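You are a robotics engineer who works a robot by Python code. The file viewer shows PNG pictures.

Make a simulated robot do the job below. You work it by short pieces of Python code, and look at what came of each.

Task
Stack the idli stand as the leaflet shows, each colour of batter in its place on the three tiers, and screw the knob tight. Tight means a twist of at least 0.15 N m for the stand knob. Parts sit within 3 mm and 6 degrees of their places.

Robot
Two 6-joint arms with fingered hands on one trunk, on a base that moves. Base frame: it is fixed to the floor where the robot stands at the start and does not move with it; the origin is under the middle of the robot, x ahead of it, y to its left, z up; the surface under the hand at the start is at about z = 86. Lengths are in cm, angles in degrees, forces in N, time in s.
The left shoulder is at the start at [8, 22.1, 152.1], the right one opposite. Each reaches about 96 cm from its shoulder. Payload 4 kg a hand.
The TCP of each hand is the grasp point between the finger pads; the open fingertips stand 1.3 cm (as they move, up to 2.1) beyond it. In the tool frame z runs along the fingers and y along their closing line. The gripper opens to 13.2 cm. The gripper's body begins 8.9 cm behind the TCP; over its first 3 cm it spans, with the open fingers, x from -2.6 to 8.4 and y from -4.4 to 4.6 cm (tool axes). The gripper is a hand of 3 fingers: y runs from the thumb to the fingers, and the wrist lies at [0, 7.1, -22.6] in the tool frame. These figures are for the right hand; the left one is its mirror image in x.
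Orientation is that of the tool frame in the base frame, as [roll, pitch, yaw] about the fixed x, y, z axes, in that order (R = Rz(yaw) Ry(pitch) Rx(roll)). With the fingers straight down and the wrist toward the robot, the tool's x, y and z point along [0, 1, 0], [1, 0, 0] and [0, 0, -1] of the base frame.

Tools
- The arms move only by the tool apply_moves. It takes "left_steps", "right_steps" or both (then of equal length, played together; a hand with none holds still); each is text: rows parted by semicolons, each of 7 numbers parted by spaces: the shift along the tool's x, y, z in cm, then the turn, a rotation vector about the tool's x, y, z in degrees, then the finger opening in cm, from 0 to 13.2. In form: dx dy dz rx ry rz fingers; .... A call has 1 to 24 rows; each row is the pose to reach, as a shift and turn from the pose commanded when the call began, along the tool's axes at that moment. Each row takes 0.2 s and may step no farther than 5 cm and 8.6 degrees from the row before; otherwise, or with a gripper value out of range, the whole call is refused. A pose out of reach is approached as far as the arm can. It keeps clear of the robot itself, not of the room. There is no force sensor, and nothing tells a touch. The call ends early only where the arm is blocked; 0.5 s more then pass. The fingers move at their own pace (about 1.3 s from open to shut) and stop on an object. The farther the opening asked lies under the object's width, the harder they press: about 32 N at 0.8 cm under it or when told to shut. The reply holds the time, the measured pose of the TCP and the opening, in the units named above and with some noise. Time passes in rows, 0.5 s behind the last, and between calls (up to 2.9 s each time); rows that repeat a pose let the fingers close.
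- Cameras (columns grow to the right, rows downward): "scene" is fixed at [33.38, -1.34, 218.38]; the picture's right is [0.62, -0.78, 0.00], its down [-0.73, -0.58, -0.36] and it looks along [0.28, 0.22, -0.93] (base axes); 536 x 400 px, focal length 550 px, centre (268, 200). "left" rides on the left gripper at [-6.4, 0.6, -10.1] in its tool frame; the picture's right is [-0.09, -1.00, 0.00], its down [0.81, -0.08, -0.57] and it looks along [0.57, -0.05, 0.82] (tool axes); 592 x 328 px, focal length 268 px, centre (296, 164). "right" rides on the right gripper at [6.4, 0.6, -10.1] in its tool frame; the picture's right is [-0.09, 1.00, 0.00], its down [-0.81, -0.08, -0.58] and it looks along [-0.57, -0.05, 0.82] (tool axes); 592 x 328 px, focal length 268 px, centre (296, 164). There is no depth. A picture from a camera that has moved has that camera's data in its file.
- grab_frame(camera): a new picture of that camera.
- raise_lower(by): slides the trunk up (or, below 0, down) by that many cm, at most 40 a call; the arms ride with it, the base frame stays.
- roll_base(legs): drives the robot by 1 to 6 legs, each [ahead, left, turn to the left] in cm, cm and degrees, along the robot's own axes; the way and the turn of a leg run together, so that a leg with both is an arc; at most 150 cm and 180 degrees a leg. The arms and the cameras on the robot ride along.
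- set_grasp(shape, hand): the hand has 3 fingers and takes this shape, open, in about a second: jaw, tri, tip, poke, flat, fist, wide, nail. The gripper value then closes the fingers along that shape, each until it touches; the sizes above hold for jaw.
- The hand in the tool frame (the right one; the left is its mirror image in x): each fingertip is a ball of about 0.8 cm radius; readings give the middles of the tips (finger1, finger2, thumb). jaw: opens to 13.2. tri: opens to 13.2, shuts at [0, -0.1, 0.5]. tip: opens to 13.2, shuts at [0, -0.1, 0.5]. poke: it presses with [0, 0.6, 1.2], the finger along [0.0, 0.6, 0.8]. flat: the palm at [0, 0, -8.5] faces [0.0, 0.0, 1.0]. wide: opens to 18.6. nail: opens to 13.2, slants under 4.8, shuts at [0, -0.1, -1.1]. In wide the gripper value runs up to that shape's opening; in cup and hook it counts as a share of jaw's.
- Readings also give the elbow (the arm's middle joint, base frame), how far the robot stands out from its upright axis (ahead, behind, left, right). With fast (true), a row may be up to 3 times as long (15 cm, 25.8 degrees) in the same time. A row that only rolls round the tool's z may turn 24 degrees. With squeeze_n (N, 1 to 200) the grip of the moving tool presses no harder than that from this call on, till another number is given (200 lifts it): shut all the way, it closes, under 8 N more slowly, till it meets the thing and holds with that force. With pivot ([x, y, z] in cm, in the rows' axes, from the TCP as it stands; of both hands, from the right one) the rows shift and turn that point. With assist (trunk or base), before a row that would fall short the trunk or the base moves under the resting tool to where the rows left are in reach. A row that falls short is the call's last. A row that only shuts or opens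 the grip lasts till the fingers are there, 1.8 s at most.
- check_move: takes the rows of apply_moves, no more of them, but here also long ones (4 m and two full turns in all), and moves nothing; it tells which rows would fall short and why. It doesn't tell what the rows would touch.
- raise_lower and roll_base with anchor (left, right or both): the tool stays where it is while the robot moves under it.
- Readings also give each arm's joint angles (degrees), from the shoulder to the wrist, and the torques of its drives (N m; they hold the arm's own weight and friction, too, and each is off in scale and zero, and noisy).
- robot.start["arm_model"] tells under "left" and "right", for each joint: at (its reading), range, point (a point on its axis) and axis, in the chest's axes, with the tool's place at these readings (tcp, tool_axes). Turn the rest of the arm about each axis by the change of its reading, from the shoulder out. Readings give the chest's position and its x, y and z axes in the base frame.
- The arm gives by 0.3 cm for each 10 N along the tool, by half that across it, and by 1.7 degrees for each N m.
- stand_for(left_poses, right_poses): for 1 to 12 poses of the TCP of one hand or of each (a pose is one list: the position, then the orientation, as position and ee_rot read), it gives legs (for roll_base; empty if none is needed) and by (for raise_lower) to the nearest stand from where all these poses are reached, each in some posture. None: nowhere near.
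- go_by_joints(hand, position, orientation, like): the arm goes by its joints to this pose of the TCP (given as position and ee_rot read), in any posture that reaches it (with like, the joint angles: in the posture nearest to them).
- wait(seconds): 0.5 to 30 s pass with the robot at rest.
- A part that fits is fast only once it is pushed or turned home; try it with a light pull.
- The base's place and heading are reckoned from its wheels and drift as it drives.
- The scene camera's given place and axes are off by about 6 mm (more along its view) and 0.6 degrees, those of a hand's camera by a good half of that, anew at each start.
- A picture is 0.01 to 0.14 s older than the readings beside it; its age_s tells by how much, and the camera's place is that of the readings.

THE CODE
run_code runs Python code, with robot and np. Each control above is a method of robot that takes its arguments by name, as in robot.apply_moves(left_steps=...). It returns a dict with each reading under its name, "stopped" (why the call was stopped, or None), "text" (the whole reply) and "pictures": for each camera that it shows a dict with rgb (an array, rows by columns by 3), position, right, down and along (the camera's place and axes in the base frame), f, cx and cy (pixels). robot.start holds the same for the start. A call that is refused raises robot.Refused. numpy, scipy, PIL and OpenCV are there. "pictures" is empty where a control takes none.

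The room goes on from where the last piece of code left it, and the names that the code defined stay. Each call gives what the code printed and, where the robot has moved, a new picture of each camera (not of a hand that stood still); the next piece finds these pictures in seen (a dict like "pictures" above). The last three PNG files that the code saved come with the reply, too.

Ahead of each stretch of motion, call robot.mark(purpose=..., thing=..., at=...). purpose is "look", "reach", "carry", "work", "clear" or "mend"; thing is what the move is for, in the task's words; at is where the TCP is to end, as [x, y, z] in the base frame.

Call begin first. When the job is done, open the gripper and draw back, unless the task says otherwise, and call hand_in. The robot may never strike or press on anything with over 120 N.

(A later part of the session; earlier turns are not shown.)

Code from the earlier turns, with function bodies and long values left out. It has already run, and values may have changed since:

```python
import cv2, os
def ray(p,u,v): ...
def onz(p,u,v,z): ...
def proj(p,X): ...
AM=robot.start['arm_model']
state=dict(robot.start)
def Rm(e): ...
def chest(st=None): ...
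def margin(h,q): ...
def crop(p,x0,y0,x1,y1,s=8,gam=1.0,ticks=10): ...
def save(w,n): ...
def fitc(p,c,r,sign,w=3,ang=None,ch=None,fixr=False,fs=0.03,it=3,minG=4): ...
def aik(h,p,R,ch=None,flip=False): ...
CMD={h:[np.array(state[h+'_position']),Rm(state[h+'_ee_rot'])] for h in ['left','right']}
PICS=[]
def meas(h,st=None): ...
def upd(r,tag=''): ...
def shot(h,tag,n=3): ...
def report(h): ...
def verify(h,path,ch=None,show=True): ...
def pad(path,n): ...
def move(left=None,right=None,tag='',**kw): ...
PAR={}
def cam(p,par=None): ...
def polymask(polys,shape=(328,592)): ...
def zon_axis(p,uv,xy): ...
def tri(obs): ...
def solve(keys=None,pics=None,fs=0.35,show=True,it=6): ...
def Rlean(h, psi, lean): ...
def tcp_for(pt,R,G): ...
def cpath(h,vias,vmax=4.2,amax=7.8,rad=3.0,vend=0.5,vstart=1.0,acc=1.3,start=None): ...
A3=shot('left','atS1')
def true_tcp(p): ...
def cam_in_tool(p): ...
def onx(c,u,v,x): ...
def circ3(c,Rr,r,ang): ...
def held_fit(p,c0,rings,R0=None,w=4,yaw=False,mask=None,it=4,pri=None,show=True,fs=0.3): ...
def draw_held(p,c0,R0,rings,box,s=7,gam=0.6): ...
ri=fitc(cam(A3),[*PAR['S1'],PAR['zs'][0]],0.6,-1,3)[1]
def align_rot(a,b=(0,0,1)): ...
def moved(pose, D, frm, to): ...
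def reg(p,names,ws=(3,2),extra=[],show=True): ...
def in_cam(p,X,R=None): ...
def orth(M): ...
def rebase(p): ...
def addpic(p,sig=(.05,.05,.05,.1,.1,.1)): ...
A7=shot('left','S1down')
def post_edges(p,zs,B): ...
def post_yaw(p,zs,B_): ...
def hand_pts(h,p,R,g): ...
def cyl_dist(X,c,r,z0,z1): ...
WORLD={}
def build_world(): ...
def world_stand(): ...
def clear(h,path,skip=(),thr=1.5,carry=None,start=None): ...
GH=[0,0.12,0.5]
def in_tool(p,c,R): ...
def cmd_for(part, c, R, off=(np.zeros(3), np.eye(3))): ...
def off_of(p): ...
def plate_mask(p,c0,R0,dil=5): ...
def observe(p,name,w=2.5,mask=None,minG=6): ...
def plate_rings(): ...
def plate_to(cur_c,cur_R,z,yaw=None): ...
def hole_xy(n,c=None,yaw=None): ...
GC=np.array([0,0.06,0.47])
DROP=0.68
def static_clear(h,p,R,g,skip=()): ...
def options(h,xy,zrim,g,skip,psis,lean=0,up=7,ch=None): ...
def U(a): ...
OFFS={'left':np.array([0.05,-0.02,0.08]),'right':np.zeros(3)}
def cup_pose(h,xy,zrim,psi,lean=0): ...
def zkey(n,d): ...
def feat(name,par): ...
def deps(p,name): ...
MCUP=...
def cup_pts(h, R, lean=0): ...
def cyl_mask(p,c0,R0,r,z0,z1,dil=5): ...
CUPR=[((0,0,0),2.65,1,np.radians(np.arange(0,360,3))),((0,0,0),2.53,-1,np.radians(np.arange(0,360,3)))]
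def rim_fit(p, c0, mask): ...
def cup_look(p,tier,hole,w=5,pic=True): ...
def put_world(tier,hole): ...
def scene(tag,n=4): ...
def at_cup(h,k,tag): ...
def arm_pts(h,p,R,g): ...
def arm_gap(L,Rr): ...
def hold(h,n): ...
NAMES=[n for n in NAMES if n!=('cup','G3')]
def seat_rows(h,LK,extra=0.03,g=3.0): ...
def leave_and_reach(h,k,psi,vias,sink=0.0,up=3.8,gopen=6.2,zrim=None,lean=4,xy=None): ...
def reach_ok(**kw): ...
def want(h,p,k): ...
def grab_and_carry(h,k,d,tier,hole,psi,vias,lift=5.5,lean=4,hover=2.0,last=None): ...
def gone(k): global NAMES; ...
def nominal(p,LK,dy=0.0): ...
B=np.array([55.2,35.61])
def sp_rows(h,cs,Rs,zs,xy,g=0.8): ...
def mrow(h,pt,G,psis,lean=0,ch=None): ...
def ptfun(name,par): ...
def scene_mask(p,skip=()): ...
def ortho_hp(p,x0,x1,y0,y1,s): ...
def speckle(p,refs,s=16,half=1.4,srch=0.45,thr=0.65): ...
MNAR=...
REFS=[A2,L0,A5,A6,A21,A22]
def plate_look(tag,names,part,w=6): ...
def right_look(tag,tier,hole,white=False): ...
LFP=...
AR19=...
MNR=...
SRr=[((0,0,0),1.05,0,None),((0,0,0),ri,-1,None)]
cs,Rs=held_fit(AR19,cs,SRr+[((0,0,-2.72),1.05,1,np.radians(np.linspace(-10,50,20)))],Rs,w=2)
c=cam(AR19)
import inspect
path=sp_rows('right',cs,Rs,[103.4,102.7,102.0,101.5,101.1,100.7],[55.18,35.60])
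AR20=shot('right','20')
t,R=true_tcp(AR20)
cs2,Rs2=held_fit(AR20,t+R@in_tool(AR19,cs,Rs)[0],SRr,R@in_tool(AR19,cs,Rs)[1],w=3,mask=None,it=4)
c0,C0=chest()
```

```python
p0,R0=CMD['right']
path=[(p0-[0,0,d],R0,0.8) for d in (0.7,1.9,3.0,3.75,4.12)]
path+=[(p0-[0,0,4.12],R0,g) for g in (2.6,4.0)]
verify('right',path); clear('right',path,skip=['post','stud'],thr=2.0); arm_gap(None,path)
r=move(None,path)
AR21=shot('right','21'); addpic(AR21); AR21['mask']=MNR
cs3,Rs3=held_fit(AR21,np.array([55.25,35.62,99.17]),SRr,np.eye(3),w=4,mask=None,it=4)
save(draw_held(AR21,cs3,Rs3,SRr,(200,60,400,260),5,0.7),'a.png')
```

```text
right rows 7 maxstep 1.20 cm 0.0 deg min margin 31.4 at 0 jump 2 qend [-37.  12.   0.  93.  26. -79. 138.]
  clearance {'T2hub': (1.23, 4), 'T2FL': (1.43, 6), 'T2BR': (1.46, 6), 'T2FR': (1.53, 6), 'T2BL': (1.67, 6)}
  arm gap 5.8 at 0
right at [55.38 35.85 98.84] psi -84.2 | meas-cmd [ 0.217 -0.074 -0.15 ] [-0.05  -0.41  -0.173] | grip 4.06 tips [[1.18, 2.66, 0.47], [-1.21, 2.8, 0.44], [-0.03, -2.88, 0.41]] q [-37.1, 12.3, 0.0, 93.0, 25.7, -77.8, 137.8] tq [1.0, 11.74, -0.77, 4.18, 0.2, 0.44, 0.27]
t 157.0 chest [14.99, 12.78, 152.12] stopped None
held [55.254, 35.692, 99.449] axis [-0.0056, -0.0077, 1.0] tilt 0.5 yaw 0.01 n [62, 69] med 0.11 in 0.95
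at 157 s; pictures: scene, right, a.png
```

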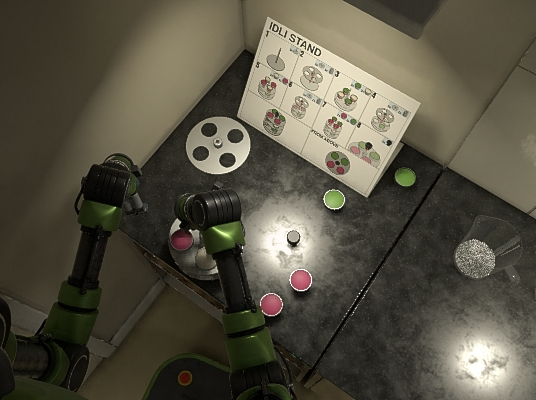

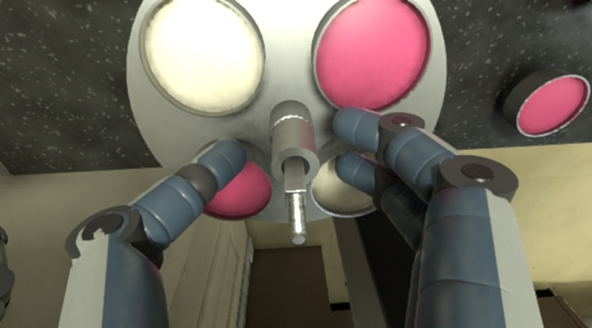

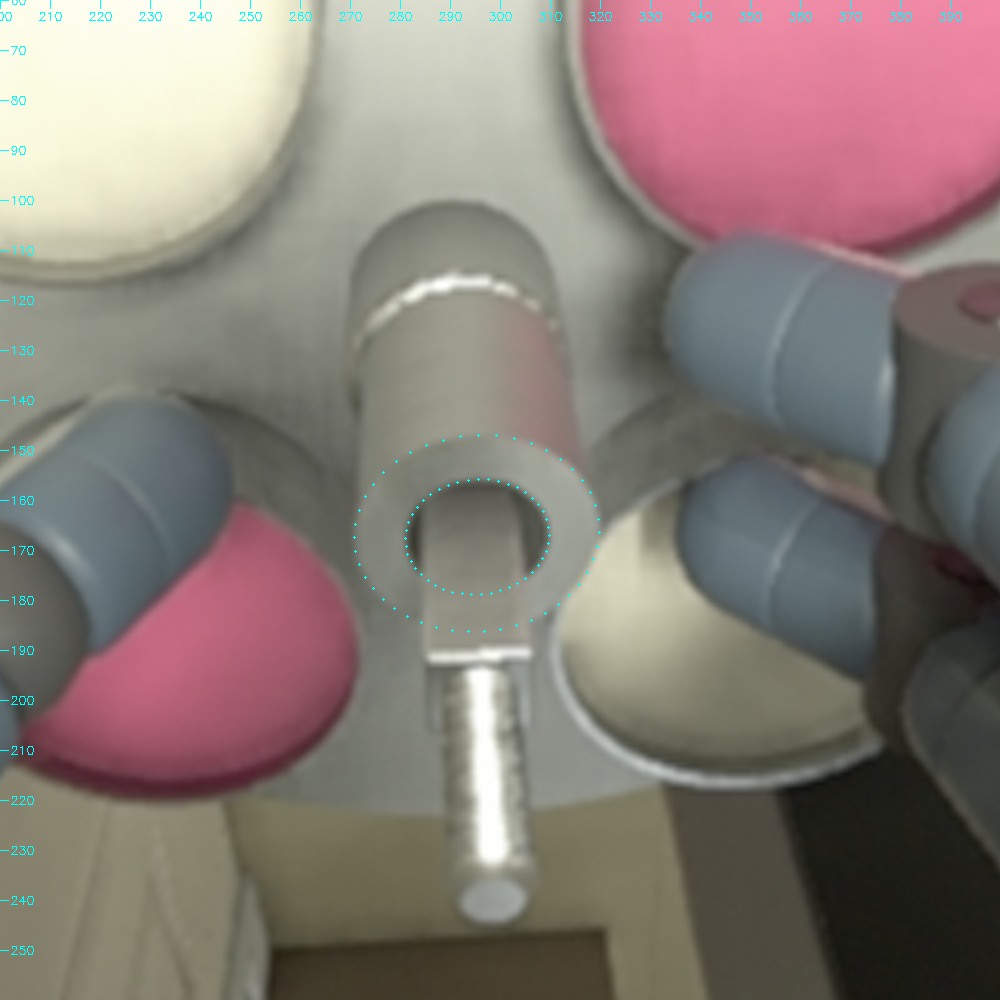

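```python
p=AR21
cp,Rp=held_fit(p,np.r_[PAR['T2'][:2],94.53],plate_rings()[:1],Rm([0,0,46.7]),w=6,mask=MNR,it=5)
c=cam(p)
w=crop(p,230,70,360,260,6,0.8)
def ring(cx,r,z,col):
    for u,v in (proj(c,circ3(np.r_[cx,z],np.eye(3),r,np.radians(np.arange(0,360,10))))-(230,70))*6: cv2.circle(w,(int(u),int(v)),1,col,-1)
xy=cs3[:2]
ring(xy,1.05,cs3[2],(0,255,255)); ring(xy,1.05,cs3[2]-2.72,(255,0,0)); ring(xy,1.15,cs3[2]-2.8,(255,255,0)); ring(xy,1.15,cs3[2]-2.8-1.9,(0,255,0))
ring(xy,0.2,103.25,(255,0,255))
save(w,'a.png')
print(zon_axis(p,(298.5,240),xy), zon_axis(p,(295.5,191),xy+0.39*U(46.7-45+0)))
print(PAR['zT1'],PAR['zT2'],PAR['T2'])
```

```text
held [55.166, 35.768, 94.692] axis [-0.0034, -0.0012, 1.0] tilt 0.2 yaw 46.70 n [102] med 0.12 in 0.90
Traceback (most recent call last):
  File "code95", line 11, in <module>
    print(zon_axis(p,(298.5,240),xy), zon_axis(p,(295.5,191),xy+0.39*U(46.7-45+0)))
                                                             ~~^~~~~~~~~~~~~~~~~~
ValueError: operands could not be broadcast together with shapes (2,) (3,)
at 157 s; pictures: a.png
```

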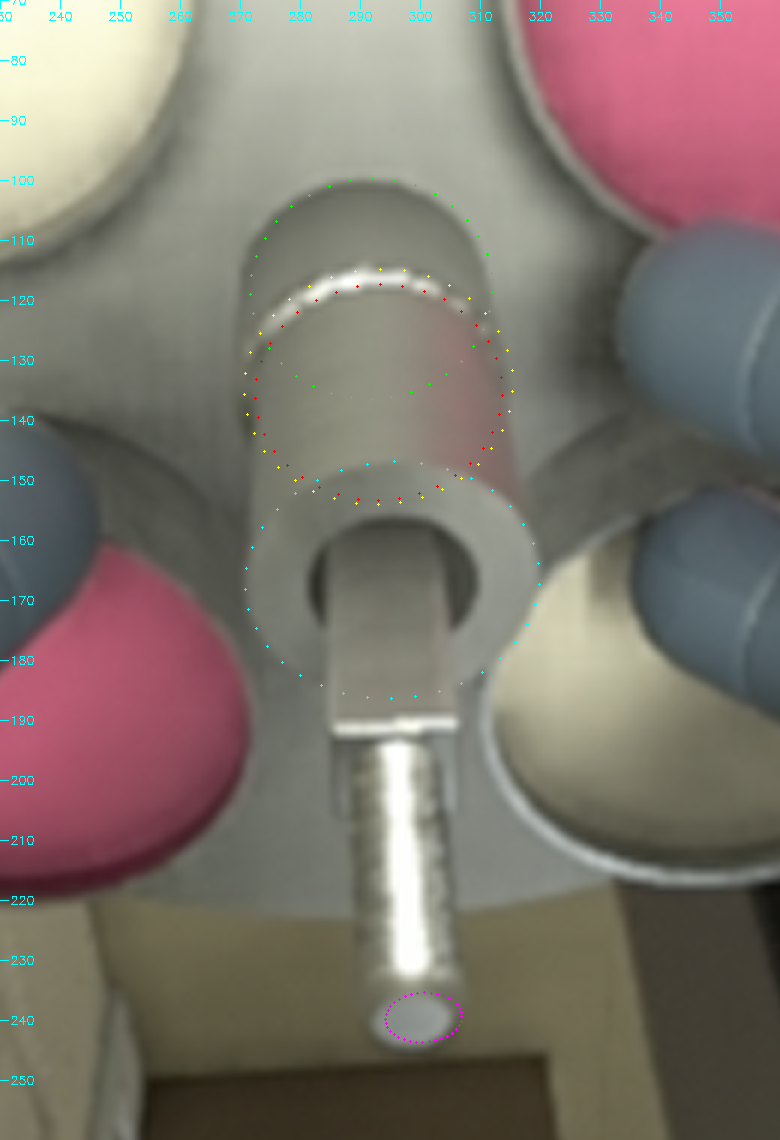

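```python
WORLD['S3on']=(np.array([55.2,35.61]),1.05,96.4,99.25)
for q in PICS:
    if q.get('hand')=='left' and 'cmd' in q:
        R=q['cmd'][1]; psi=np.degrees(np.arctan2(R[1,1],R[0,1])); 
        print(q['tag'],np.round(q['cmd'][0],2),'psi %.1f'%psi,'tilt %.1f'%np.degrees(np.arccos(-R[2,2])),'xz %.3f yz %.3f'%(R[2,0],R[2,1]), 'm2' if 'mask2' in q else '')
print(NAMES, PAR['PL2'], PAR['zp'], PAR['G1'], PAR['G2'])
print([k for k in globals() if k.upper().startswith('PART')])
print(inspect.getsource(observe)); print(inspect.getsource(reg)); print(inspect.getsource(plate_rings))
```

```text
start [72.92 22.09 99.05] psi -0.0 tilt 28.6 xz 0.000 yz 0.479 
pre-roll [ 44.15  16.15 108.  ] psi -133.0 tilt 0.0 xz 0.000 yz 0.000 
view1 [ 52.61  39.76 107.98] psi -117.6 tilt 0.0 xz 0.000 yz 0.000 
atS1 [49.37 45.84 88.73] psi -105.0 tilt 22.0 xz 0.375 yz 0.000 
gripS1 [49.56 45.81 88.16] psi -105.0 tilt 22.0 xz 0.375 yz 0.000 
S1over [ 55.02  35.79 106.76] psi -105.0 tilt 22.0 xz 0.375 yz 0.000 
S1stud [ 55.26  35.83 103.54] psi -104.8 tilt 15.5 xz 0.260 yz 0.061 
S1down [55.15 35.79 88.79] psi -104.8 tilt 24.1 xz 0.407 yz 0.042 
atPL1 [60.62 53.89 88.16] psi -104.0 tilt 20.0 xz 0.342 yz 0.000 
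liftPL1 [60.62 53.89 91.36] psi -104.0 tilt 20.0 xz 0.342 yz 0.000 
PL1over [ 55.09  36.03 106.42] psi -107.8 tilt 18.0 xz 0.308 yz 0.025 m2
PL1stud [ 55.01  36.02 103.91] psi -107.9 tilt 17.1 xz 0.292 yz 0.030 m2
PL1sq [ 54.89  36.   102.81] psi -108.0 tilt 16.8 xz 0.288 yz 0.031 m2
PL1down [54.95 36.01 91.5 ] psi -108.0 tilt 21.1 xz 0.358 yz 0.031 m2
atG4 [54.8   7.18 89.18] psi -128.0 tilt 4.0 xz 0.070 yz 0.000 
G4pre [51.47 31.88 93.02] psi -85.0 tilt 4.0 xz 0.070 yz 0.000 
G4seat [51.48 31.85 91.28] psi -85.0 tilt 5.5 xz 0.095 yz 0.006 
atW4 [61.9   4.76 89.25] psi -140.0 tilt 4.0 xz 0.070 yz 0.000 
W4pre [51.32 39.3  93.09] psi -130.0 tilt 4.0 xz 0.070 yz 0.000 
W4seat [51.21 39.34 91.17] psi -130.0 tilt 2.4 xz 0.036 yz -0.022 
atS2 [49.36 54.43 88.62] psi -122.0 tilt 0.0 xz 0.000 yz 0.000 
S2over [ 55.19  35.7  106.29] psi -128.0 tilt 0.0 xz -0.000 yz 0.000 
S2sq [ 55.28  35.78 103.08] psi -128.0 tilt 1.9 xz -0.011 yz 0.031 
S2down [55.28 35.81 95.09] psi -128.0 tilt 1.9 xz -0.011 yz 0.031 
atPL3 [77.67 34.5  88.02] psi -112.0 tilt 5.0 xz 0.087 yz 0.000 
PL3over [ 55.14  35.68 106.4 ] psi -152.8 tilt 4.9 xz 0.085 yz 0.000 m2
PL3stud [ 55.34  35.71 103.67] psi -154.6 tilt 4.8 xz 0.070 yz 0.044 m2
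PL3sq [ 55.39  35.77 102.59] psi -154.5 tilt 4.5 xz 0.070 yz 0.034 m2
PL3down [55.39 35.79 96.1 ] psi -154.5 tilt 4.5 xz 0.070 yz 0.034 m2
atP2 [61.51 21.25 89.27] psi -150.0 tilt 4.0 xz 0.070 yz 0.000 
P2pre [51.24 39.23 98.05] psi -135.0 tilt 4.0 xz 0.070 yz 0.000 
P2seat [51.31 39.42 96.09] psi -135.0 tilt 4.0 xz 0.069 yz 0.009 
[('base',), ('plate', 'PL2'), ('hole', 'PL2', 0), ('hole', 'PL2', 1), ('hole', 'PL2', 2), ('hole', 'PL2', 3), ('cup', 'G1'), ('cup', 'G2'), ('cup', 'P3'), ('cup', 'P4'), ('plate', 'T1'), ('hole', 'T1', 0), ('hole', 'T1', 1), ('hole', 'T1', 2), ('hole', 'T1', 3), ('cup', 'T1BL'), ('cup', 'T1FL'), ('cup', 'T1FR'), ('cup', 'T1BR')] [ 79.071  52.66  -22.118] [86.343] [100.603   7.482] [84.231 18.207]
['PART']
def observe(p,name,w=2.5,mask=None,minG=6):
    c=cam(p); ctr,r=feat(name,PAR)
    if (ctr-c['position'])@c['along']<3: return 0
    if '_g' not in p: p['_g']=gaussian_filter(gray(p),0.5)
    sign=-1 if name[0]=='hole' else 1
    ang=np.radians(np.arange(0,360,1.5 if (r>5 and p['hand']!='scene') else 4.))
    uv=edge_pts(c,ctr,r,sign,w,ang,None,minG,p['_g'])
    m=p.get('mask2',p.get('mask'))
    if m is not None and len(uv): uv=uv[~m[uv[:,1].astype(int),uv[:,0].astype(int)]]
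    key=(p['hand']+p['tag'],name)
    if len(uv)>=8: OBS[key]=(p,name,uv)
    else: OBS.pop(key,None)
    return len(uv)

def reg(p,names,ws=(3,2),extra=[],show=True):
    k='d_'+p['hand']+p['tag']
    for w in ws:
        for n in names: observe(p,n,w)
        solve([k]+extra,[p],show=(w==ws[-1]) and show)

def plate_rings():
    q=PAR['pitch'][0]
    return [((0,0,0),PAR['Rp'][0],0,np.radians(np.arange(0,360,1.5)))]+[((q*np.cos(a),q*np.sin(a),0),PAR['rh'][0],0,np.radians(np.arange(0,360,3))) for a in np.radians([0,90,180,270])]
at 157 s; pictures: none, as the robot has not moved
```

```python
DZ=-17
c0,C0=chest(); chL=(c0+[0,0,DZ],C0)
OFFS['right']=np.array([0.15,-0.05,0.0])
gpR,RgR=cup_pose('right',PAR['G1'],PAR['zc'][0],-150,4)
hovR=gpR+[-1.5,-2.0,6.0]
p0,R0=CMD['right']
pathR=cpath('right',[(p0+[0,0,3.6],R0,4.0,2.0),(p0+[4.5,0.4,7.5],R0,4.6),(hovR+[-6,3.0,-DZ],RgR,6.6),(hovR-[0,0,DZ],RgR,6.6)],rad=3.0)
verify('right',pathR); clear('right',pathR,thr=3.5)
down=[(hovR-[0,0,DZ*(1-u)],RgR,6.6) for u in np.linspace(0,1,9)]
clear('right',down,thr=5,start=down[0])
fin=cpath('right',[(gpR+[0,0,3],RgR,6.6),(gpR,RgR,6.6,1.6)],start=down[-1],rad=1.5); clear('right',fin,thr=4,start=down[-1])
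for pp in (hovR,gpR): print(margin('right',aik('right',pp+[-0.37,-0.1,0.3],RgR,chL)), aik('right',pp+[-0.37,-0.1,0.3],RgR,chL))
RgL=Rlean('left',-122,5); gpL=tcp_for([*PAR['PL2'][:2],PAR['zp'][0]+1.15],RgL,GH)-OFFS['left']; hovL=gpL+[0,0,5]
pl,Rl=CMD['left']
pathL=cpath('left',[(hovL-[0,0,DZ],RgL,4.5)],vmax=3.0)
verify('left',pathL); clear('left',pathL,thr=4)
downL=[(hovL-[0,0,DZ*(1-u)],RgL,4.5) for u in np.linspace(0,1,9)]+[(gpL,RgL,4.5)]; clear('left',downL,thr=5,start=downL[0])
print(len(pathL),len(pathR))
for k in (0,4,6,8): 
    arm_gap([(pl,Rl,4.5)]*k+pathL,pathR)
```

```text
right rows 18 maxstep 4.00 cm 6.0 deg min margin 9.8 at 14 jump 9 qend [  9.  51.   0.  52.  19. -67. 156.]
  clearance {'S3on': (0.93, 0), 'post': (1.35, 1), 'stud': (1.53, 2), 'T2FL': (1.92, 0), 'T2BR': (1.98, 0), 'T2FR': (2.05, 0), 'T2BL': (2.11, 0), 'T2hub': (2.33, 0)}
  clearance {'leaflet': (3.67, 8), 'G1': (4.41, 8)}
  clearance {'G1': (0.59, 4), 'table': (1.61, 4), 'leaflet': (1.73, 4)}
16.151470375693634 [  9.302  50.526   0.     51.905  19.499 -67.214 155.849]
20.860076910272255 [  7.748  56.505   0.     30.247  21.778 -51.986 151.14 ]
left rows 11 maxstep 2.91 cm 0.6 deg min margin 22.7 at 0 jump 6 qend [  -4.   35.    0.   76.  -25.  -80. -134.]
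  clearance {'wall': (3.59, 0)}
  clearance {'PL2': (0.13, 9), 'table': (0.33, 9), 'PL2hub': (1.12, 9)}
11 18
  arm gap 3.6 at 3
  arm gap 5.9 at 1
  arm gap 5.9 at 1
  arm gap 5.9 at 1
at 157 s; pictures: none, as the robot has not moved
```

```python
pathR=cpath('right',[(p0+[0,0,3.6],R0,4.0,2.0),(p0+[4.5,0.4,7.5],R0,4.6),(hovR+[-6,3.0,-DZ],Rlean('right',-142,4),6.6),(hovR-[0,0,DZ],RgR,6.6)],rad=3.0)
verify('right',pathR)
pathL2=[(pl,Rl,4.5)]*(len(pathR)-len(pathL))+pathL
arm_gap(pathL2,pathR)
if reach_ok(left=pathL2,right=pathR):
    robot.mark(purpose="reach", thing="green cup (right hand) and third plate (left hand)", at=[float(x) for x in gpR])
    r=move(pathL2,pathR,squeeze_n=12)
    S30=scene('30')
```

```text
right rows 18 maxstep 4.00 cm 5.3 deg min margin 16.2 at 17 jump 8 qend [  9.  51.   0.  52.  19. -67. 156.]
  arm gap 5.9 at 1
left at [ 79.08  52.94 109.85] psi -122.1 | meas-cmd [ 0.133  0.225 -0.111] [-0.106 -0.17  -0.1  ] | grip 4.54 tips [[-1.24, 3.12, 0.53], [1.23, 3.1, 0.49], [-0.04, -3.1, 0.44]] q [-3.7, 35.1, 0.0, 76.5, -25.0, -79.4, -134.5] tq [0.38, 21.5, 0.03, 9.6, -0.24, 0.4, -0.05]
right at [ 99.06   5.52 112.35] psi -149.9 | meas-cmd [ 0.039 -0.014  0.134] [-0.11  -0.409  0.08 ] | grip 6.48 tips [[1.16, 4.06, 0.49], [-1.21, 3.98, 0.45], [-0.03, -4.22, 0.34]] q [9.2, 49.6, 0.0, 54.0, 19.4, -67.6, 155.9] tq [0.48, 19.53, -0.47, 4.36, 0.09, 0.46, 0.33]
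t 162.0 chest [15.25, 12.58, 152.07] stopped None
at 162 s; pictures: scene, right, left
```

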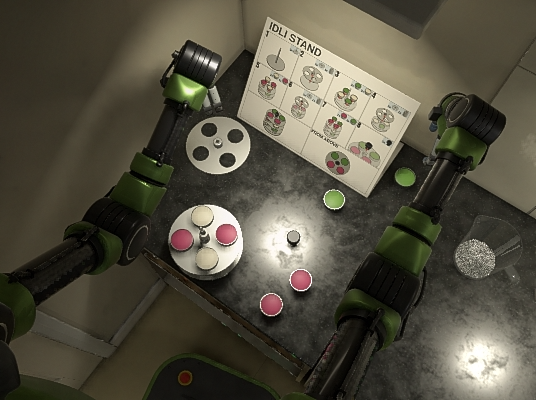

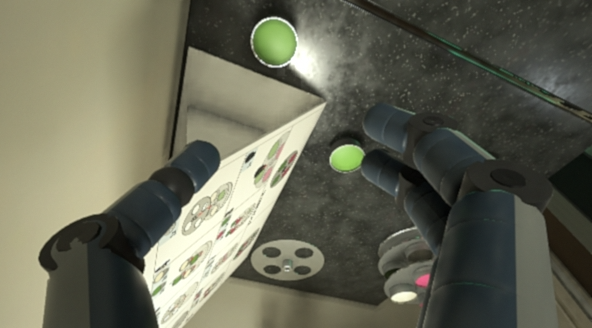

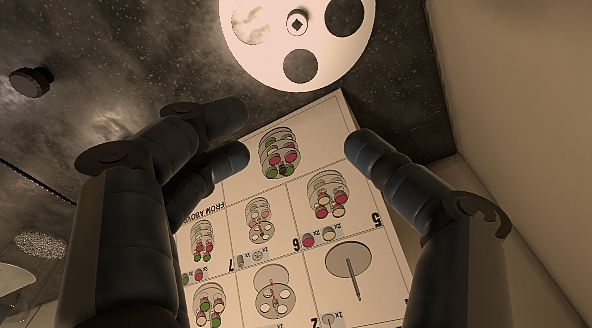

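```python
AR22=shot('right','22'); addpic(AR22); AR22['mask']=MCUP['right']
c=cam(AR22)
w=crop(AR22,160,0,400,200,4,0.8)
for u,v in (proj(c,LFP[(LFP[:,1]<14.2)])-(160,0))*4: cv2.circle(w,(int(u),int(v)),2,(255,0,0),-1)
for k in('G1','G2'):
    for u,v in (proj(c,circ3(np.r_[PAR[k],PAR['zc']],np.eye(3),2.65,np.radians(np.arange(0,360,10))))-(160,0))*4: cv2.circle(w,(int(u),int(v)),1,(0,255,255),-1)
save(w,'a.png')
def onz(p,uv,z):
    c=cam(p); d=ray(c,*uv); o=c['position']; return o+d*(z-o[2])/d[2]
for uv in [(189,47),(325,100),(186,107),(265,130)]: print(uv,onz(AR22,uv,86.4))
print(c['position'])
cG,RG=rim_fit(AR22,np.r_[PAR['G1'],PAR['zc'][0]],np.zeros((328,592),bool))
```

```text
(189, 47) [110.019  13.244  86.4  ]
(325, 100) [91.122 12.303 86.4  ]
(186, 107) [108.794  21.763  86.4  ]
(265, 130) [97.066 20.552 86.4  ]
[101.9    -1.144 121.757]
held [100.526, 7.722, 88.666] axis [0.0046, 0.0119, 0.9999] tilt 0.7 yaw 0.01 n [104, 120] med 0.28 in 0.54
at 162 s; pictures: a.png
```

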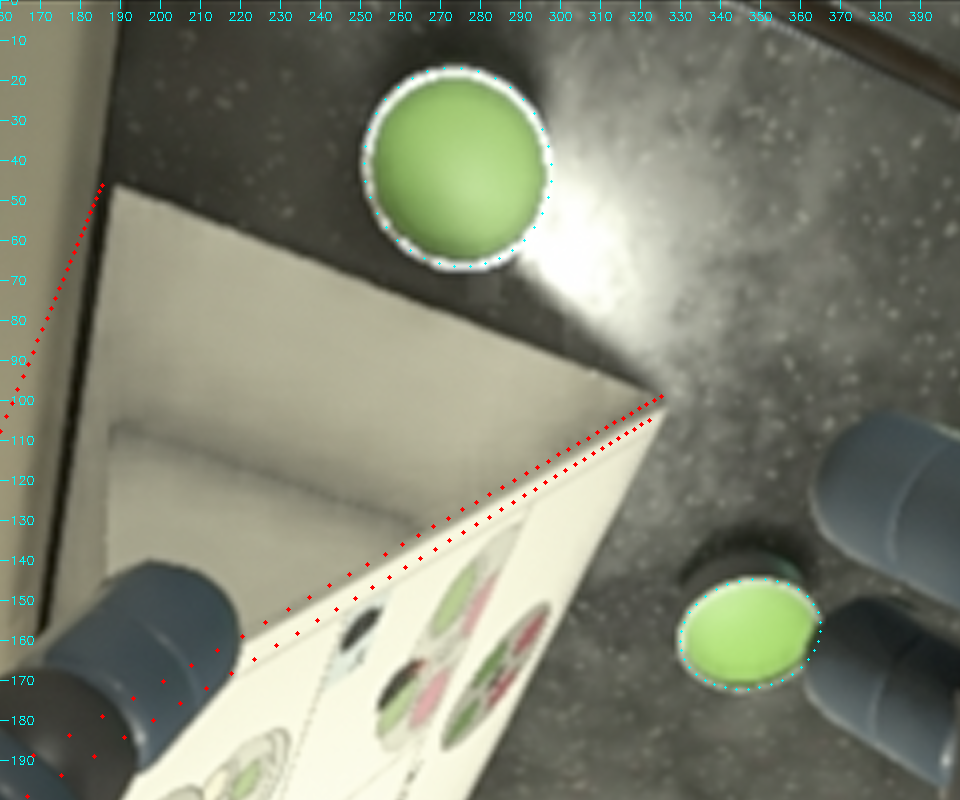

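```python
print({k:v for k,v in state.items() if 'elbow' in k or 'stands' in k or 'out' in k})
before={h:meas(h)[0].copy() for h in('left','right')}; chb=chest()[0].copy()
r=robot.raise_lower(by=DZ); upd(r,'lower')
print(r['text'])
for h in('left','right'):
    print(h,meas(h)[0]-before[h]); CMD[h][0]=CMD[h][0]+[0,0,DZ]; report(h)
print(chest()[0]-chb)
```

```text
{'left_elbow': [40.65, 41.08, 123.75], 'right_elbow': [59.05, -3.41, 130.85], 'stands out': [86.9, 29.0, 29.6, 39.1], "left joints allow a turn about the tool's z of": [30.0, -80.0], "right joints allow a turn about the tool's z of": [10.0, -50.0]}
t: 164.7
left_position: [79.09, 52.84, 93.0]
left_ee_rot: [180.0, -5.2, -32.1]
left_grip_width: 4.54
left_shape: jaw
left_fingertips: [[-1.24, 3.12, 0.53], [1.23, 3.1, 0.49], [-0.04, -3.1, 0.44]]
left_joint angles: [-3.6, 35.2, 0.0, 76.3, -25.0, -79.3, -134.5]
left_joint torques: [0.29, 21.28, -0.07, 9.9, -0.38, 0.34, 0.07]
left_elbow: [40.65, 40.74, 106.98]
right_position: [99.1, 5.61, 95.32]
right_ee_rot: [-179.6, 3.7, -59.7]
right_grip_width: 6.48
right_shape: jaw
right_fingertips: [[1.16, 4.06, 0.49], [-1.21, 3.98, 0.45], [-0.03, -4.22, 0.34]]
right_joint angles: [9.2, 49.6, 0.0, 53.7, 19.4, -67.3, 155.8]
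right_joint torques: [1.03, 19.92, -0.48, 3.96, 0.17, 0.64, 0.23]
right_elbow: [59.13, -3.18, 113.58]
trunk travel left (down, up): [-60.4, 23.6]
robot x, y, heading: [14.5, 12.76, 15.5]
stands out: [86.9, 29.0, 29.6, 39.1]
chest position: [15.25, 12.58, 135.18]
chest axes: [[0.9634, 0.2679, -0.0036], [-0.2679, 0.9634, 0.0003], [0.0036, 0.0007, 1.0]]
left [  0.01  -0.1  -16.85]
left at [79.09 52.84 93.  ] psi -122.1 | meas-cmd [0.143 0.125 0.039] [-0.106 -0.17  -0.1  ] | grip 4.54 tips [[-1.24, 3.12, 0.53], [1.23, 3.1, 0.49], [-0.04, -3.1, 0.44]] q [-3.6, 35.2, 0.0, 76.3, -25.0, -79.3, -134.5] tq [0.29, 21.28, -0.07, 9.9, -0.38, 0.34, 0.07]
right [  0.04   0.09 -17.03]
right at [99.1   5.61 95.32] psi -149.7 | meas-cmd [0.079 0.076 0.104] [-0.059 -0.496  0.273] | grip 6.48 tips [[1.16, 4.06, 0.49], [-1.21, 3.98, 0.45], [-0.03, -4.22, 0.34]] q [9.2, 49.6, 0.0, 53.7, 19.4, -67.3, 155.8] tq [1.03, 19.92, -0.48, 3.96, 0.17, 0.64, 0.23]
[  0.     0.   -16.89]
at 165 s; pictures: scene, right, left
```

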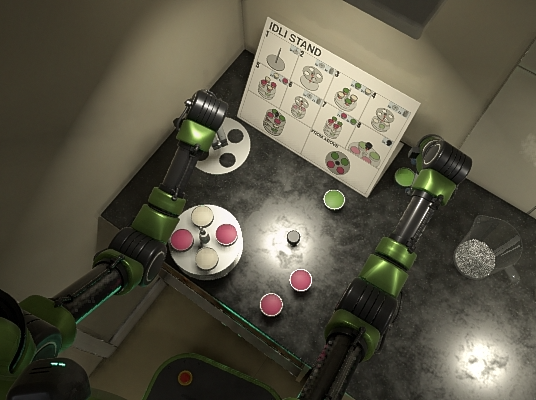

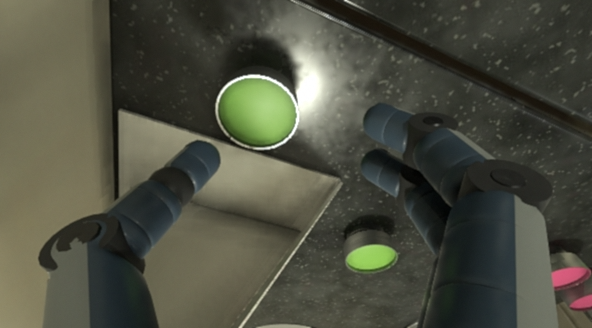

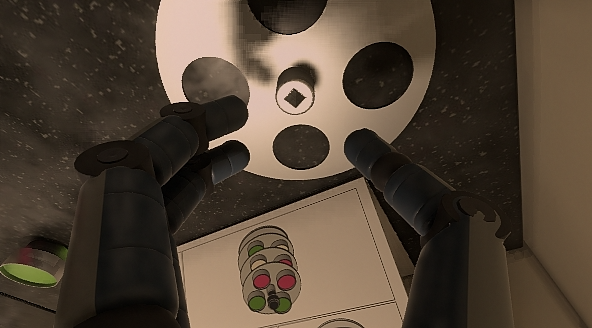

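```python
AL30=shot('left','atPL2h'); addpic(AL30); AL30['mask']=A3['mask']
cP,RP=held_fit(AL30,np.r_[PAR['PL2'][:2],PAR['zp'][0]],plate_rings(),Rm([0,0,PAR['PL2'][2]]),w=6,yaw=True,mask=A3['mask'],it=5)
save(draw_held(AL30,cP,RP,plate_rings(),(130,0,460,200),3,0.7),'a.png')
AR23=shot('right','23'); addpic(AR23); AR23['mask']=MCUP['right']
cG,RG=rim_fit(AR23,np.r_[PAR['G1'],PAR['zc'][0]],MCUP['right'])
w=draw_held(AR23,cG,RG,CUPR,(190,50,330,170),7,0.8)
for u,v in (proj(cam(AR23),circ3(np.r_[PAR['G1'],PAR['zc']],np.eye(3),2.65,np.radians(np.arange(0,360,10))))-(190,50))*7: cv2.circle(w,(int(u),int(v)),2,(255,0,0),-1)
save(w,'b.png')
print(off_of(AL30)[0],off_of(AR23)[0])
print(PAR['PL2'],PAR['G1'],PAR['zc'],CUPR)
```

```text
held [79.117, 52.721, 86.311] axis [0.0017, 0.0001, 1.0] tilt 0.1 yaw -22.12 n [107, 120, 120, 50, 70] med 0.15 in 1.00
held [100.666, 7.546, 89.505] axis [0.0013, 0.0046, 1.0] tilt 0.3 yaw -0.01 n [119, 120] med 0.43 in 0.58
[0.211 0.169 0.076] [0.081 0.032 0.108]
[ 79.071  52.66  -22.118] [100.603   7.482] [89.428] [((0, 0, 0), 2.65, 1, array([0.   , 0.052, 0.105, 0.157, 0.209, 0.262, 0.314, 0.367, 0.419, 0.471, 0.524, 0.576, 0.628, 0.681, 0.733, 0.785, 0.838, 0.89 , 0.942, 0.995, 1.047,
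       1.1  , 1.152, 1.204, 1.257, 1.309, 1.361, 1.414, 1.466, 1.518, 1.571, 1.623, 1.676, 1.728, 1.78 , 1.833, 1.885, 1.937, 1.99 , 2.042, 2.094, 2.147,
       2.199, 2.251, 2.304, 2.356, 2.409, 2.461, 2.513, 2.566, 2.618, 2.67 , 2.723, 2.775, 2.827, 2.88 , 2.932, 2.985, 3.037, 3.089, 3.142, 3.194, 3.246,
       3.299, 3.351, 3.403, 3.456, 3.508, 3.56 , 3.613, 3.665, 3.718, 3.77 , 3.822, 3.875, 3.927, 3.979, 4.032, 4.084, 4.136, 4.189, 4.241, 4.294, 4.346,
       4.398, 4.451, 4.503, 4.555, 4.608, 4.66 , 4.712, 4.765, 4.817, 4.869, 4.922, 4.974, 5.027, 5.079, 5.131, 5.184, 5.236, 5.288, 5.341, 5.393, 5.445,
       5.498, 5.55 , 5.603, 5.655, 5.707, 5.76 , 5.812, 5.864, 5.917, 5.969, 6.021, 6.074, 6.126, 6.178, 6.231])), ((0, 0, 0), 2.53, -1, array([0.   , 0.052, 0.105, 0.157, 0.209, 0.262, 0.314, 0.367, 0.419, 0.471, 0.524, 0.576, 0.628, 0.681, 0.733, 0.785, 0.838, 0.89 , 0.942, 0.995, 1.047,
       1.1  , 1.152, 1.204, 1.257, 1.309, 1.361, 1.414, 1.466, 1.518, 1.571, 1.623, 1.676, 1.728, 1.78 , 1.833, 1.885, 1.937, 1.99 , 2.042, 2.094, 2.147,
       2.199, 2.251, 2.304, 2.356, 2.409, 2.461, 2.513, 2.566, 2.618, 2.67 , 2.723, 2.775, 2.827, 2.88 , 2.932, 2.985, 3.037, 3.089, 3.142, 3.194, 3.246,
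       3.299, 3.351, 3.403, 3.456, 3.508, 3.56 , 3.613, 3.665, 3.718, 3.77 , 3.822, 3.875, 3.927, 3.979, 4.032, 4.084, 4.136, 4.189, 4.241, 4.294, 4.346,
       4.398, 4.451, 4.503, 4.555, 4.608, 4.66 , 4.712, 4.765, 4.817, 4.869, 4.922, 4.974, 5.027, 5.079, 5.131, 5.184, 5.236, 5.288, 5.341, 5.393, 5.445,
       5.498, 5.55 , 5.603, 5.655, 5.707, 5.76 , 5.812, 5.864, 5.917, 5.969, 6.021, 6.074, 6.126, 6.178, 6.231]))]
at 165 s; pictures: a.png, b.png
```

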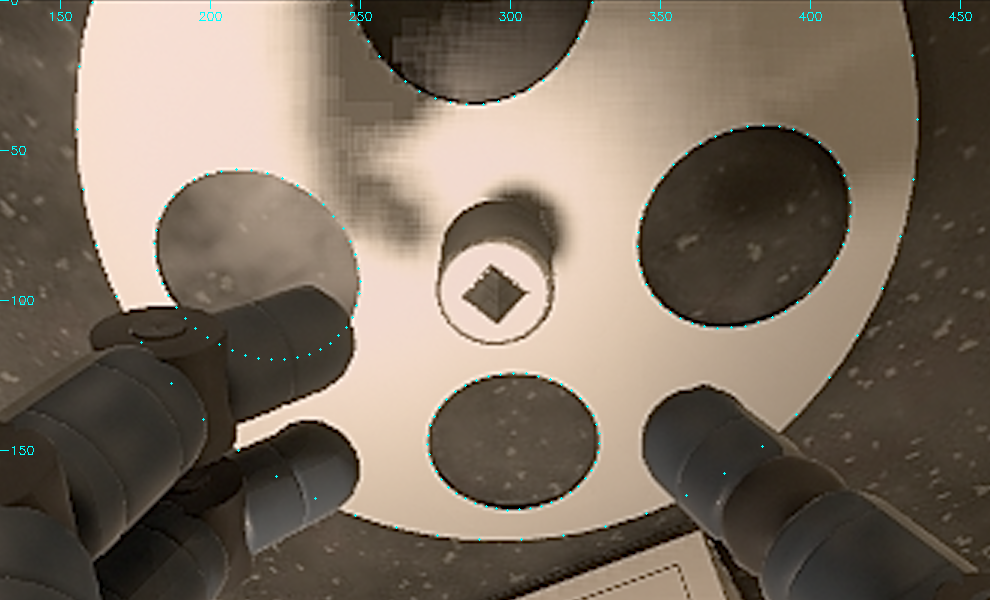

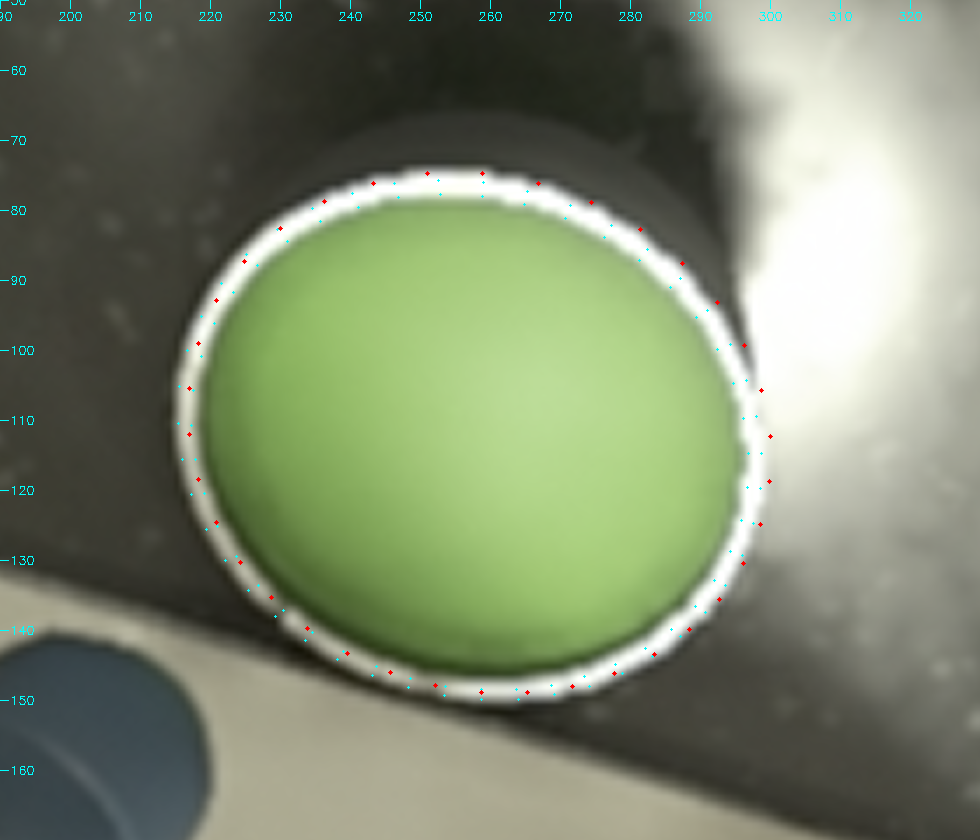

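```python
tL,RL_=true_tcp(AL30); tR,RR_=true_tcp(AR23)
dL=np.r_[cP[:2],86.33+1.15]-(tL+RL_@GH); dR=np.r_[0.5*(cG[:2]+PAR['G1'])+0.3*(cG[:2]-PAR['G1']),89.45-DROP]-(tR+RR_@GC)
gL=CMD['left'][0]+dL; gR=CMD['right'][0]+dR
print(gL,gpL,gR,gpR)
RL0=CMD['left'][1]; RR0=CMD['right'][1]
pathL=cpath('left',[(gL,RL0,4.5,1.5)])
pathR=cpath('right',[(gR+[0,0,3],RR0,6.6),(gR,RR0,6.6,1.6)],rad=1.5)
verify('left',pathL); verify('right',pathR); clear('left',pathL,thr=2); clear('right',pathR,thr=3)
up=[(gR+[0,0,z],RR0,5.05) for z in np.arange(0,17.1,1.0)]
clear('right',up,skip=['G1'],thr=4,start=up[0],carry=(5.05,cup_pts('right',RR0)))
print(len(pathL),len(pathR))
```

```text
[78.931 52.678 87.902] [78.947 52.715 87.961] [100.637   7.503  89.131] [100.521   7.534  89.216]
left rows 4 maxstep 1.38 cm 0.0 deg min margin 36.9 at 0 jump 2 qend [  -4.   33.    0.   71.  -26.  -73. -131.]
right rows 5 maxstep 1.98 cm 0.0 deg min margin 16.3 at 0 jump 7 qend [  8.  56.   0.  31.  22. -52. 151.]
  clearance {'PL2': (0.07, 3), 'table': (0.27, 3), 'PL2hub': (1.08, 3)}
  clearance {'G1': (0.68, 4), 'table': (1.52, 4), 'leaflet': (1.77, 4)}
  clearance {'table': (-0.11, 0), 'leaflet': (1.77, 1)}
4 5
at 165 s; pictures: none, as the robot has not moved
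```

```python
gL[2]=87.95
pathL=cpath('left',[(gL,RL0,4.5,1.5)])+[(gL,RL0,g) for g in (3.2,2.2,0.8,0.8,0.8)]
robot.mark(purpose="reach", thing="third plate", at=[float(x) for x in gL])
r=move(pathL,pad(pathR,len(pathL)),squeeze_n=18)
AR24=shot('right','24'); addpic(AR24); AR24['mask']=MCUP['right']
cG2,RG2=rim_fit(AR24,np.r_[PAR['G1'],PAR['zc'][0]],MCUP['right'])
t,R=true_tcp(AR24); d=cG2-(t+R@GC+[0,0,DROP]); print('cup minus wanted',d, want('right',AR24,'G1'))
AL31=shot('left','gripPL2'); addpic(AL31); AL31['mask']=MNAR
cP2,RP2=held_fit(AL31,cP,plate_rings(),RP,w=6,yaw=True,mask=A7['mask'],it=5)
PART=in_tool(AL31,cP2,RP2); print(PART)
```

```text
left at [79.06 52.72 88.1 ] psi -122.0 | meas-cmd [0.129 0.042 0.15 ] [-0.19  -0.117 -0.009] | grip 1.62 tips [[-1.12, 1.45, 0.5], [1.15, 1.51, 0.57], [-0.04, -1.59, 0.31]] q [-3.7, 33.4, 0.0, 70.9, -25.7, -72.9, -131.3] tq [0.21, 21.96, -0.07, 10.48, -0.42, 0.43, 0.04]
right at [100.99   7.45  89.15] psi -149.9 | meas-cmd [ 0.353 -0.053  0.019] [-0.146 -0.546  0.073] | grip 6.48 tips [[1.16, 4.06, 0.49], [-1.21, 3.98, 0.45], [-0.03, -4.22, 0.34]] q [7.8, 56.4, 0.0, 30.5, 22.0, -51.4, 150.6] tq [1.38, 20.37, -0.49, 4.2, 0.12, 0.41, 0.3]
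t 168.4 chest [15.3, 12.6, 135.18] stopped None
held [100.632, 7.442, 89.37] axis [0.0084, -0.0016, 1.0] tilt 0.5 yaw 0.00 n [120, 120] med 0.33 in 0.77
cup minus wanted [-0.231  0.054 -0.   ] [-0.26   0.094  0.058]
held [78.953, 52.503, 86.367] axis [-0.0039, -0.0041, 1.0] tilt 0.3 yaw -18.83 n [74, 0, 102, 66, 33] med 0.13 in 1.00
(array([-0.09 ,  0.251,  1.665]), array([[ 0.97 , -0.228,  0.089],
       [-0.229, -0.973,  0.007],
       [ 0.085, -0.027, -0.996]]))
at 168 s; pictures: scene, right, left
```

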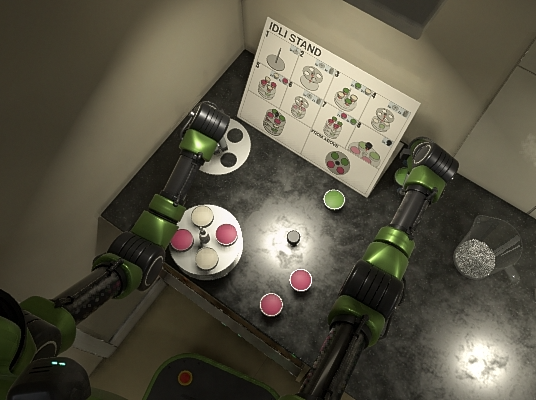

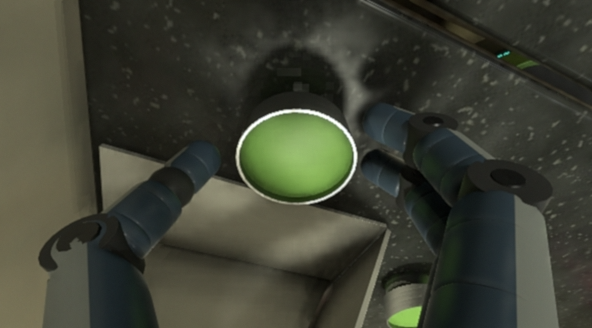

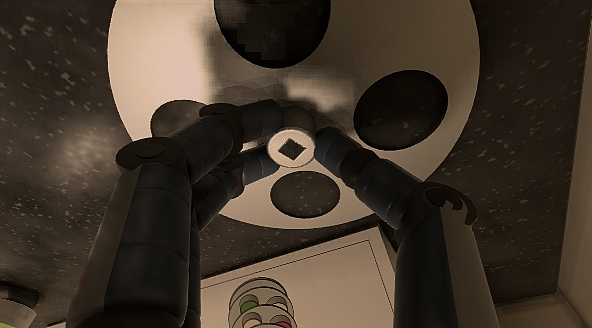

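```python
p1=CMD['right'][0]+np.array([-0.2,0.05,0.02]); R0=CMD['right'][1]
robot.mark(purpose="reach", thing="green cup", at=[float(x) for x in p1])
r=move(None,[(p1,R0,5.6),(p1,R0,3.0),(p1,R0,3.0),(p1,R0,3.0)],squeeze_n=8)
c1,C1=chest(); c1=c1+[-0.25,0.15,0]
for dz in (17,20,23):
    ch=(c1+[0,0,dz],C1); print('=== dz',dz)
    print('R G2  ',end=''); mrow('right',[84.2,18.2,88.75],GC,range(-150,-75,10),4,ch)
    print('R P3  ',end=''); mrow('right',[62.4,12.5,88.75],GC,range(-130,-35,10),4,ch)
    print('R knob',end=''); mrow('right',[70,20.4,88.5],GC,range(-130,-35,10),0,ch)
    print('L P4  ',end=''); mrow('left',[53.4,14.4,88.75],GC,range(-180,-105,10),4,ch)
    print('L plate',end=''); mrow('left',[55.2,35.6,105.9],GH,range(-170,-105,10),5,ch)
    print('R BR  ',end=''); mrow('right',[59.05,31.96,103],GC,range(-140,-35,10),4,ch)
    print('R post',end=''); mrow('right',[55.2,35.6,104],GC,range(-130,-5,10),0,ch)
    print('L post',end=''); mrow('left',[55.2,35.6,104],GC,range(-190,-65,10),0,ch)
```

```text
right at [100.67   7.5   89.34] psi -149.9 | meas-cmd [ 0.233 -0.053  0.189] [-0.146 -0.546  0.073] | grip 4.64 tips [[1.15, 3.18, 0.48], [-1.24, 3.19, 0.53], [0.08, -3.21, 0.4]] q [7.7, 54.9, 0.0, 33.5, 21.5, -52.8, 151.4] tq [0.8, 20.49, -0.49, 3.95, 0.19, 0.51, 0.3]
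t 169.8 chest [15.29, 12.59, 135.18] stopped None
=== dz 17
R G2  -150:5 -140:21 -130:35 -120:42 -110:37 -100:29 -90:-- -80:--
R P3  -130:24 -120:36 -110:45 -100:39 -90:32 -80:26 -70:20 -60:14 -50:9 -40:4
R knob-130:17 -120:30 -110:42 -100:48 -90:42 -80:36 -70:30 -60:25 -50:19 -40:14
L P4  -180:33 -170:46 -160:46 -150:40 -140:34 -130:27 -120:21 -110:15
L plate-170:3 -160:13 -150:20 -140:21 -130:22 -120:16 -110:11
R BR  -140:4 -130:-7 -120:2 -110:12 -100:22 -90:30 -80:25 -70:20 -60:14 -50:9 -40:4
R post-130:0 -120:-5 -110:5 -100:16 -90:26 -80:29 -70:24 -60:19 -50:14 -40:8 -30:3 -20:-3 -10:-8
L post-190:2 -180:-7 -170:4 -160:14 -150:24 -140:25 -130:21 -120:15 -110:10 -100:4 -90:-2 -80:-8 -70:-14
=== dz 20
R G2  -150:8 -140:25 -130:36 -120:30 -110:18 -100:-- -90:-- -80:--
R P3  -130:27 -120:39 -110:49 -100:43 -90:36 -80:30 -70:24 -60:18 -50:13 -40:8
R knob-130:19 -120:33 -110:45 -100:52 -90:46 -80:40 -70:35 -60:29 -50:24 -40:19
L P4  -180:36 -170:49 -160:51 -150:44 -140:38 -130:31 -120:25 -110:19
L plate-170:3 -160:14 -150:24 -140:25 -130:26 -120:21 -110:15
R BR  -140:5 -130:-7 -120:3 -110:14 -100:24 -90:34 -80:29 -70:24 -60:18 -50:12 -40:7
R post-130:1 -120:-5 -110:6 -100:17 -90:28 -80:33 -70:28 -60:23 -50:17 -40:12 -30:6 -20:1 -10:-5
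L post-190:3 -180:-7 -170:4 -160:16 -150:26 -140:29 -130:25 -120:19 -110:13 -100:7 -90:1 -80:-4 -70:-10
=== dz 23
R G2  -150:13 -140:24 -130:-- -120:-- -110:-- -100:-- -90:-- -80:--
R P3  -130:30 -120:42 -110:53 -100:47 -90:40 -80:34 -70:28 -60:23 -50:17 -40:13
R knob-130:21 -120:36 -110:49 -100:57 -90:51 -80:45 -70:39 -60:34 -50:29 -40:25
L P4  -180:39 -170:52 -160:54 -150:48 -140:42 -130:35 -120:29 -110:23
L plate-170:3 -160:15 -150:27 -140:29 -130:30 -120:25 -110:19
R BR  -140:5 -130:-7 -120:4 -110:15 -100:26 -90:36 -80:33 -70:27 -60:22 -50:16 -40:11
R post-130:1 -120:-5 -110:7 -100:19 -90:30 -80:37 -70:32 -60:27 -50:21 -40:15 -30:10 -20:4 -10:-1
L post-190:4 -180:-7 -170:5 -160:17 -150:28 -140:33 -130:29 -120:23 -110:17 -100:11 -90:5 -80:-1 -70:-7
at 170 s; pictures: scene, right
```

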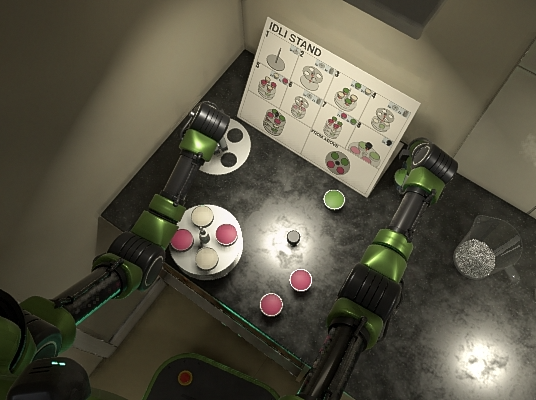

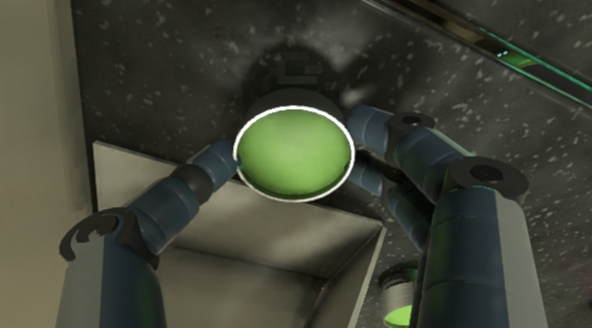

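```python
print([(q['tag'],q['tips'][:,1].tolist()) for q in PICS if q.get('hand')=='right' and abs(q['tips'][0,1]-3.2)<0.4])
gone('G1'); gone('PL2'); WORLD.pop('PL2hub',None); print(NAMES)
robot.mark(purpose="carry", thing="third plate (the green cup rides along)", at=[55.2,35.7,101.0])
before={h:meas(h)[0].copy() for h in('left','right')}; chb=chest()[0].copy()
r=robot.raise_lower(by=20); upd(r,'raise')
for h in('left','right'):
    print(h,meas(h)[0]-before[h]); CMD[h][0]=CMD[h][0]+[0,0,20]; report(h)
print(chest()[0]-chb, r['stopped'])
AL32=shot('left','liftPL2'); addpic(AL32); AL32['mask']=MNAR
t,R=true_tcp(AL32)
cP3,RP3=held_fit(AL32,t+R@PART[0],plate_rings(),R@PART[1],w=6,yaw=True,mask=A7['mask'],it=5)
PART=in_tool(AL32,cP3,RP3); print(PART)
```

```text
[('G3pre', [3.11, 3.09, -3.11]), ('G3seat', [3.11, 3.09, -3.11]), ('W3pre', [3.19, 3.24, -3.15]), ('W3seat', [3.19, 3.24, -3.15]), ('W2pre', [2.99, 3.23, -3.1]), ('W2seat', [2.99, 3.23, -3.1]), ('W1pre', [3.09, 3.1, -3.11]), ('W1seat', [3.09, 3.1, -3.11]), ('P1pre', [3.22, 3.16, -3.13]), ('P1seat', [3.22, 3.16, -3.13]), ('atS3', [2.93, 3.02, -3.13])]
[('base',), ('cup', 'G2'), ('cup', 'P3'), ('cup', 'P4'), ('plate', 'T1'), ('hole', 'T1', 0), ('hole', 'T1', 1), ('hole', 'T1', 2), ('hole', 'T1', 3), ('cup', 'T1BL'), ('cup', 'T1FL'), ('cup', 'T1FR'), ('cup', 'T1BR')]
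left [ 0.09  0.14 19.92]
left at [ 79.15  52.86 108.03] psi -122.1 | meas-cmd [0.219 0.182 0.08 ] [-0.106 -0.17  -0.1  ] | grip 1.62 tips [[-1.12, 1.45, 0.5], [1.15, 1.51, 0.57], [-0.04, -1.59, 0.31]] q [-3.6, 33.3, 0.0, 71.5, -25.7, -73.2, -131.5] tq [0.12, 21.76, 0.17, 11.25, -0.44, 0.3, 0.05]
right [ 0.07  0.   19.75]
right at [100.74   7.5  109.09] psi -150.0 | meas-cmd [ 0.303 -0.053 -0.061] [-0.147 -0.546 -0.027] | grip 4.64 tips [[1.15, 3.18, 0.48], [-1.24, 3.19, 0.53], [0.08, -3.21, 0.4]] q [7.7, 54.7, 0.0, 34.3, 21.3, -53.4, 151.7] tq [1.55, 20.78, -0.64, 4.53, 0.2, 0.48, 0.25]
[ 0.01 -0.05 19.71] None
held [79.059, 52.584, 106.321] axis [-0.0241, -0.0178, 0.9995] tilt 1.7 yaw -18.19 n [69, 0, 90, 47, 32] med 0.14 in 0.93
(array([-0.071,  0.235,  1.67 ]), array([[ 0.968, -0.238,  0.079],
       [-0.241, -0.97 ,  0.028],
       [ 0.07 , -0.046, -0.996]]))
at 173 s; pictures: scene, right, left
```

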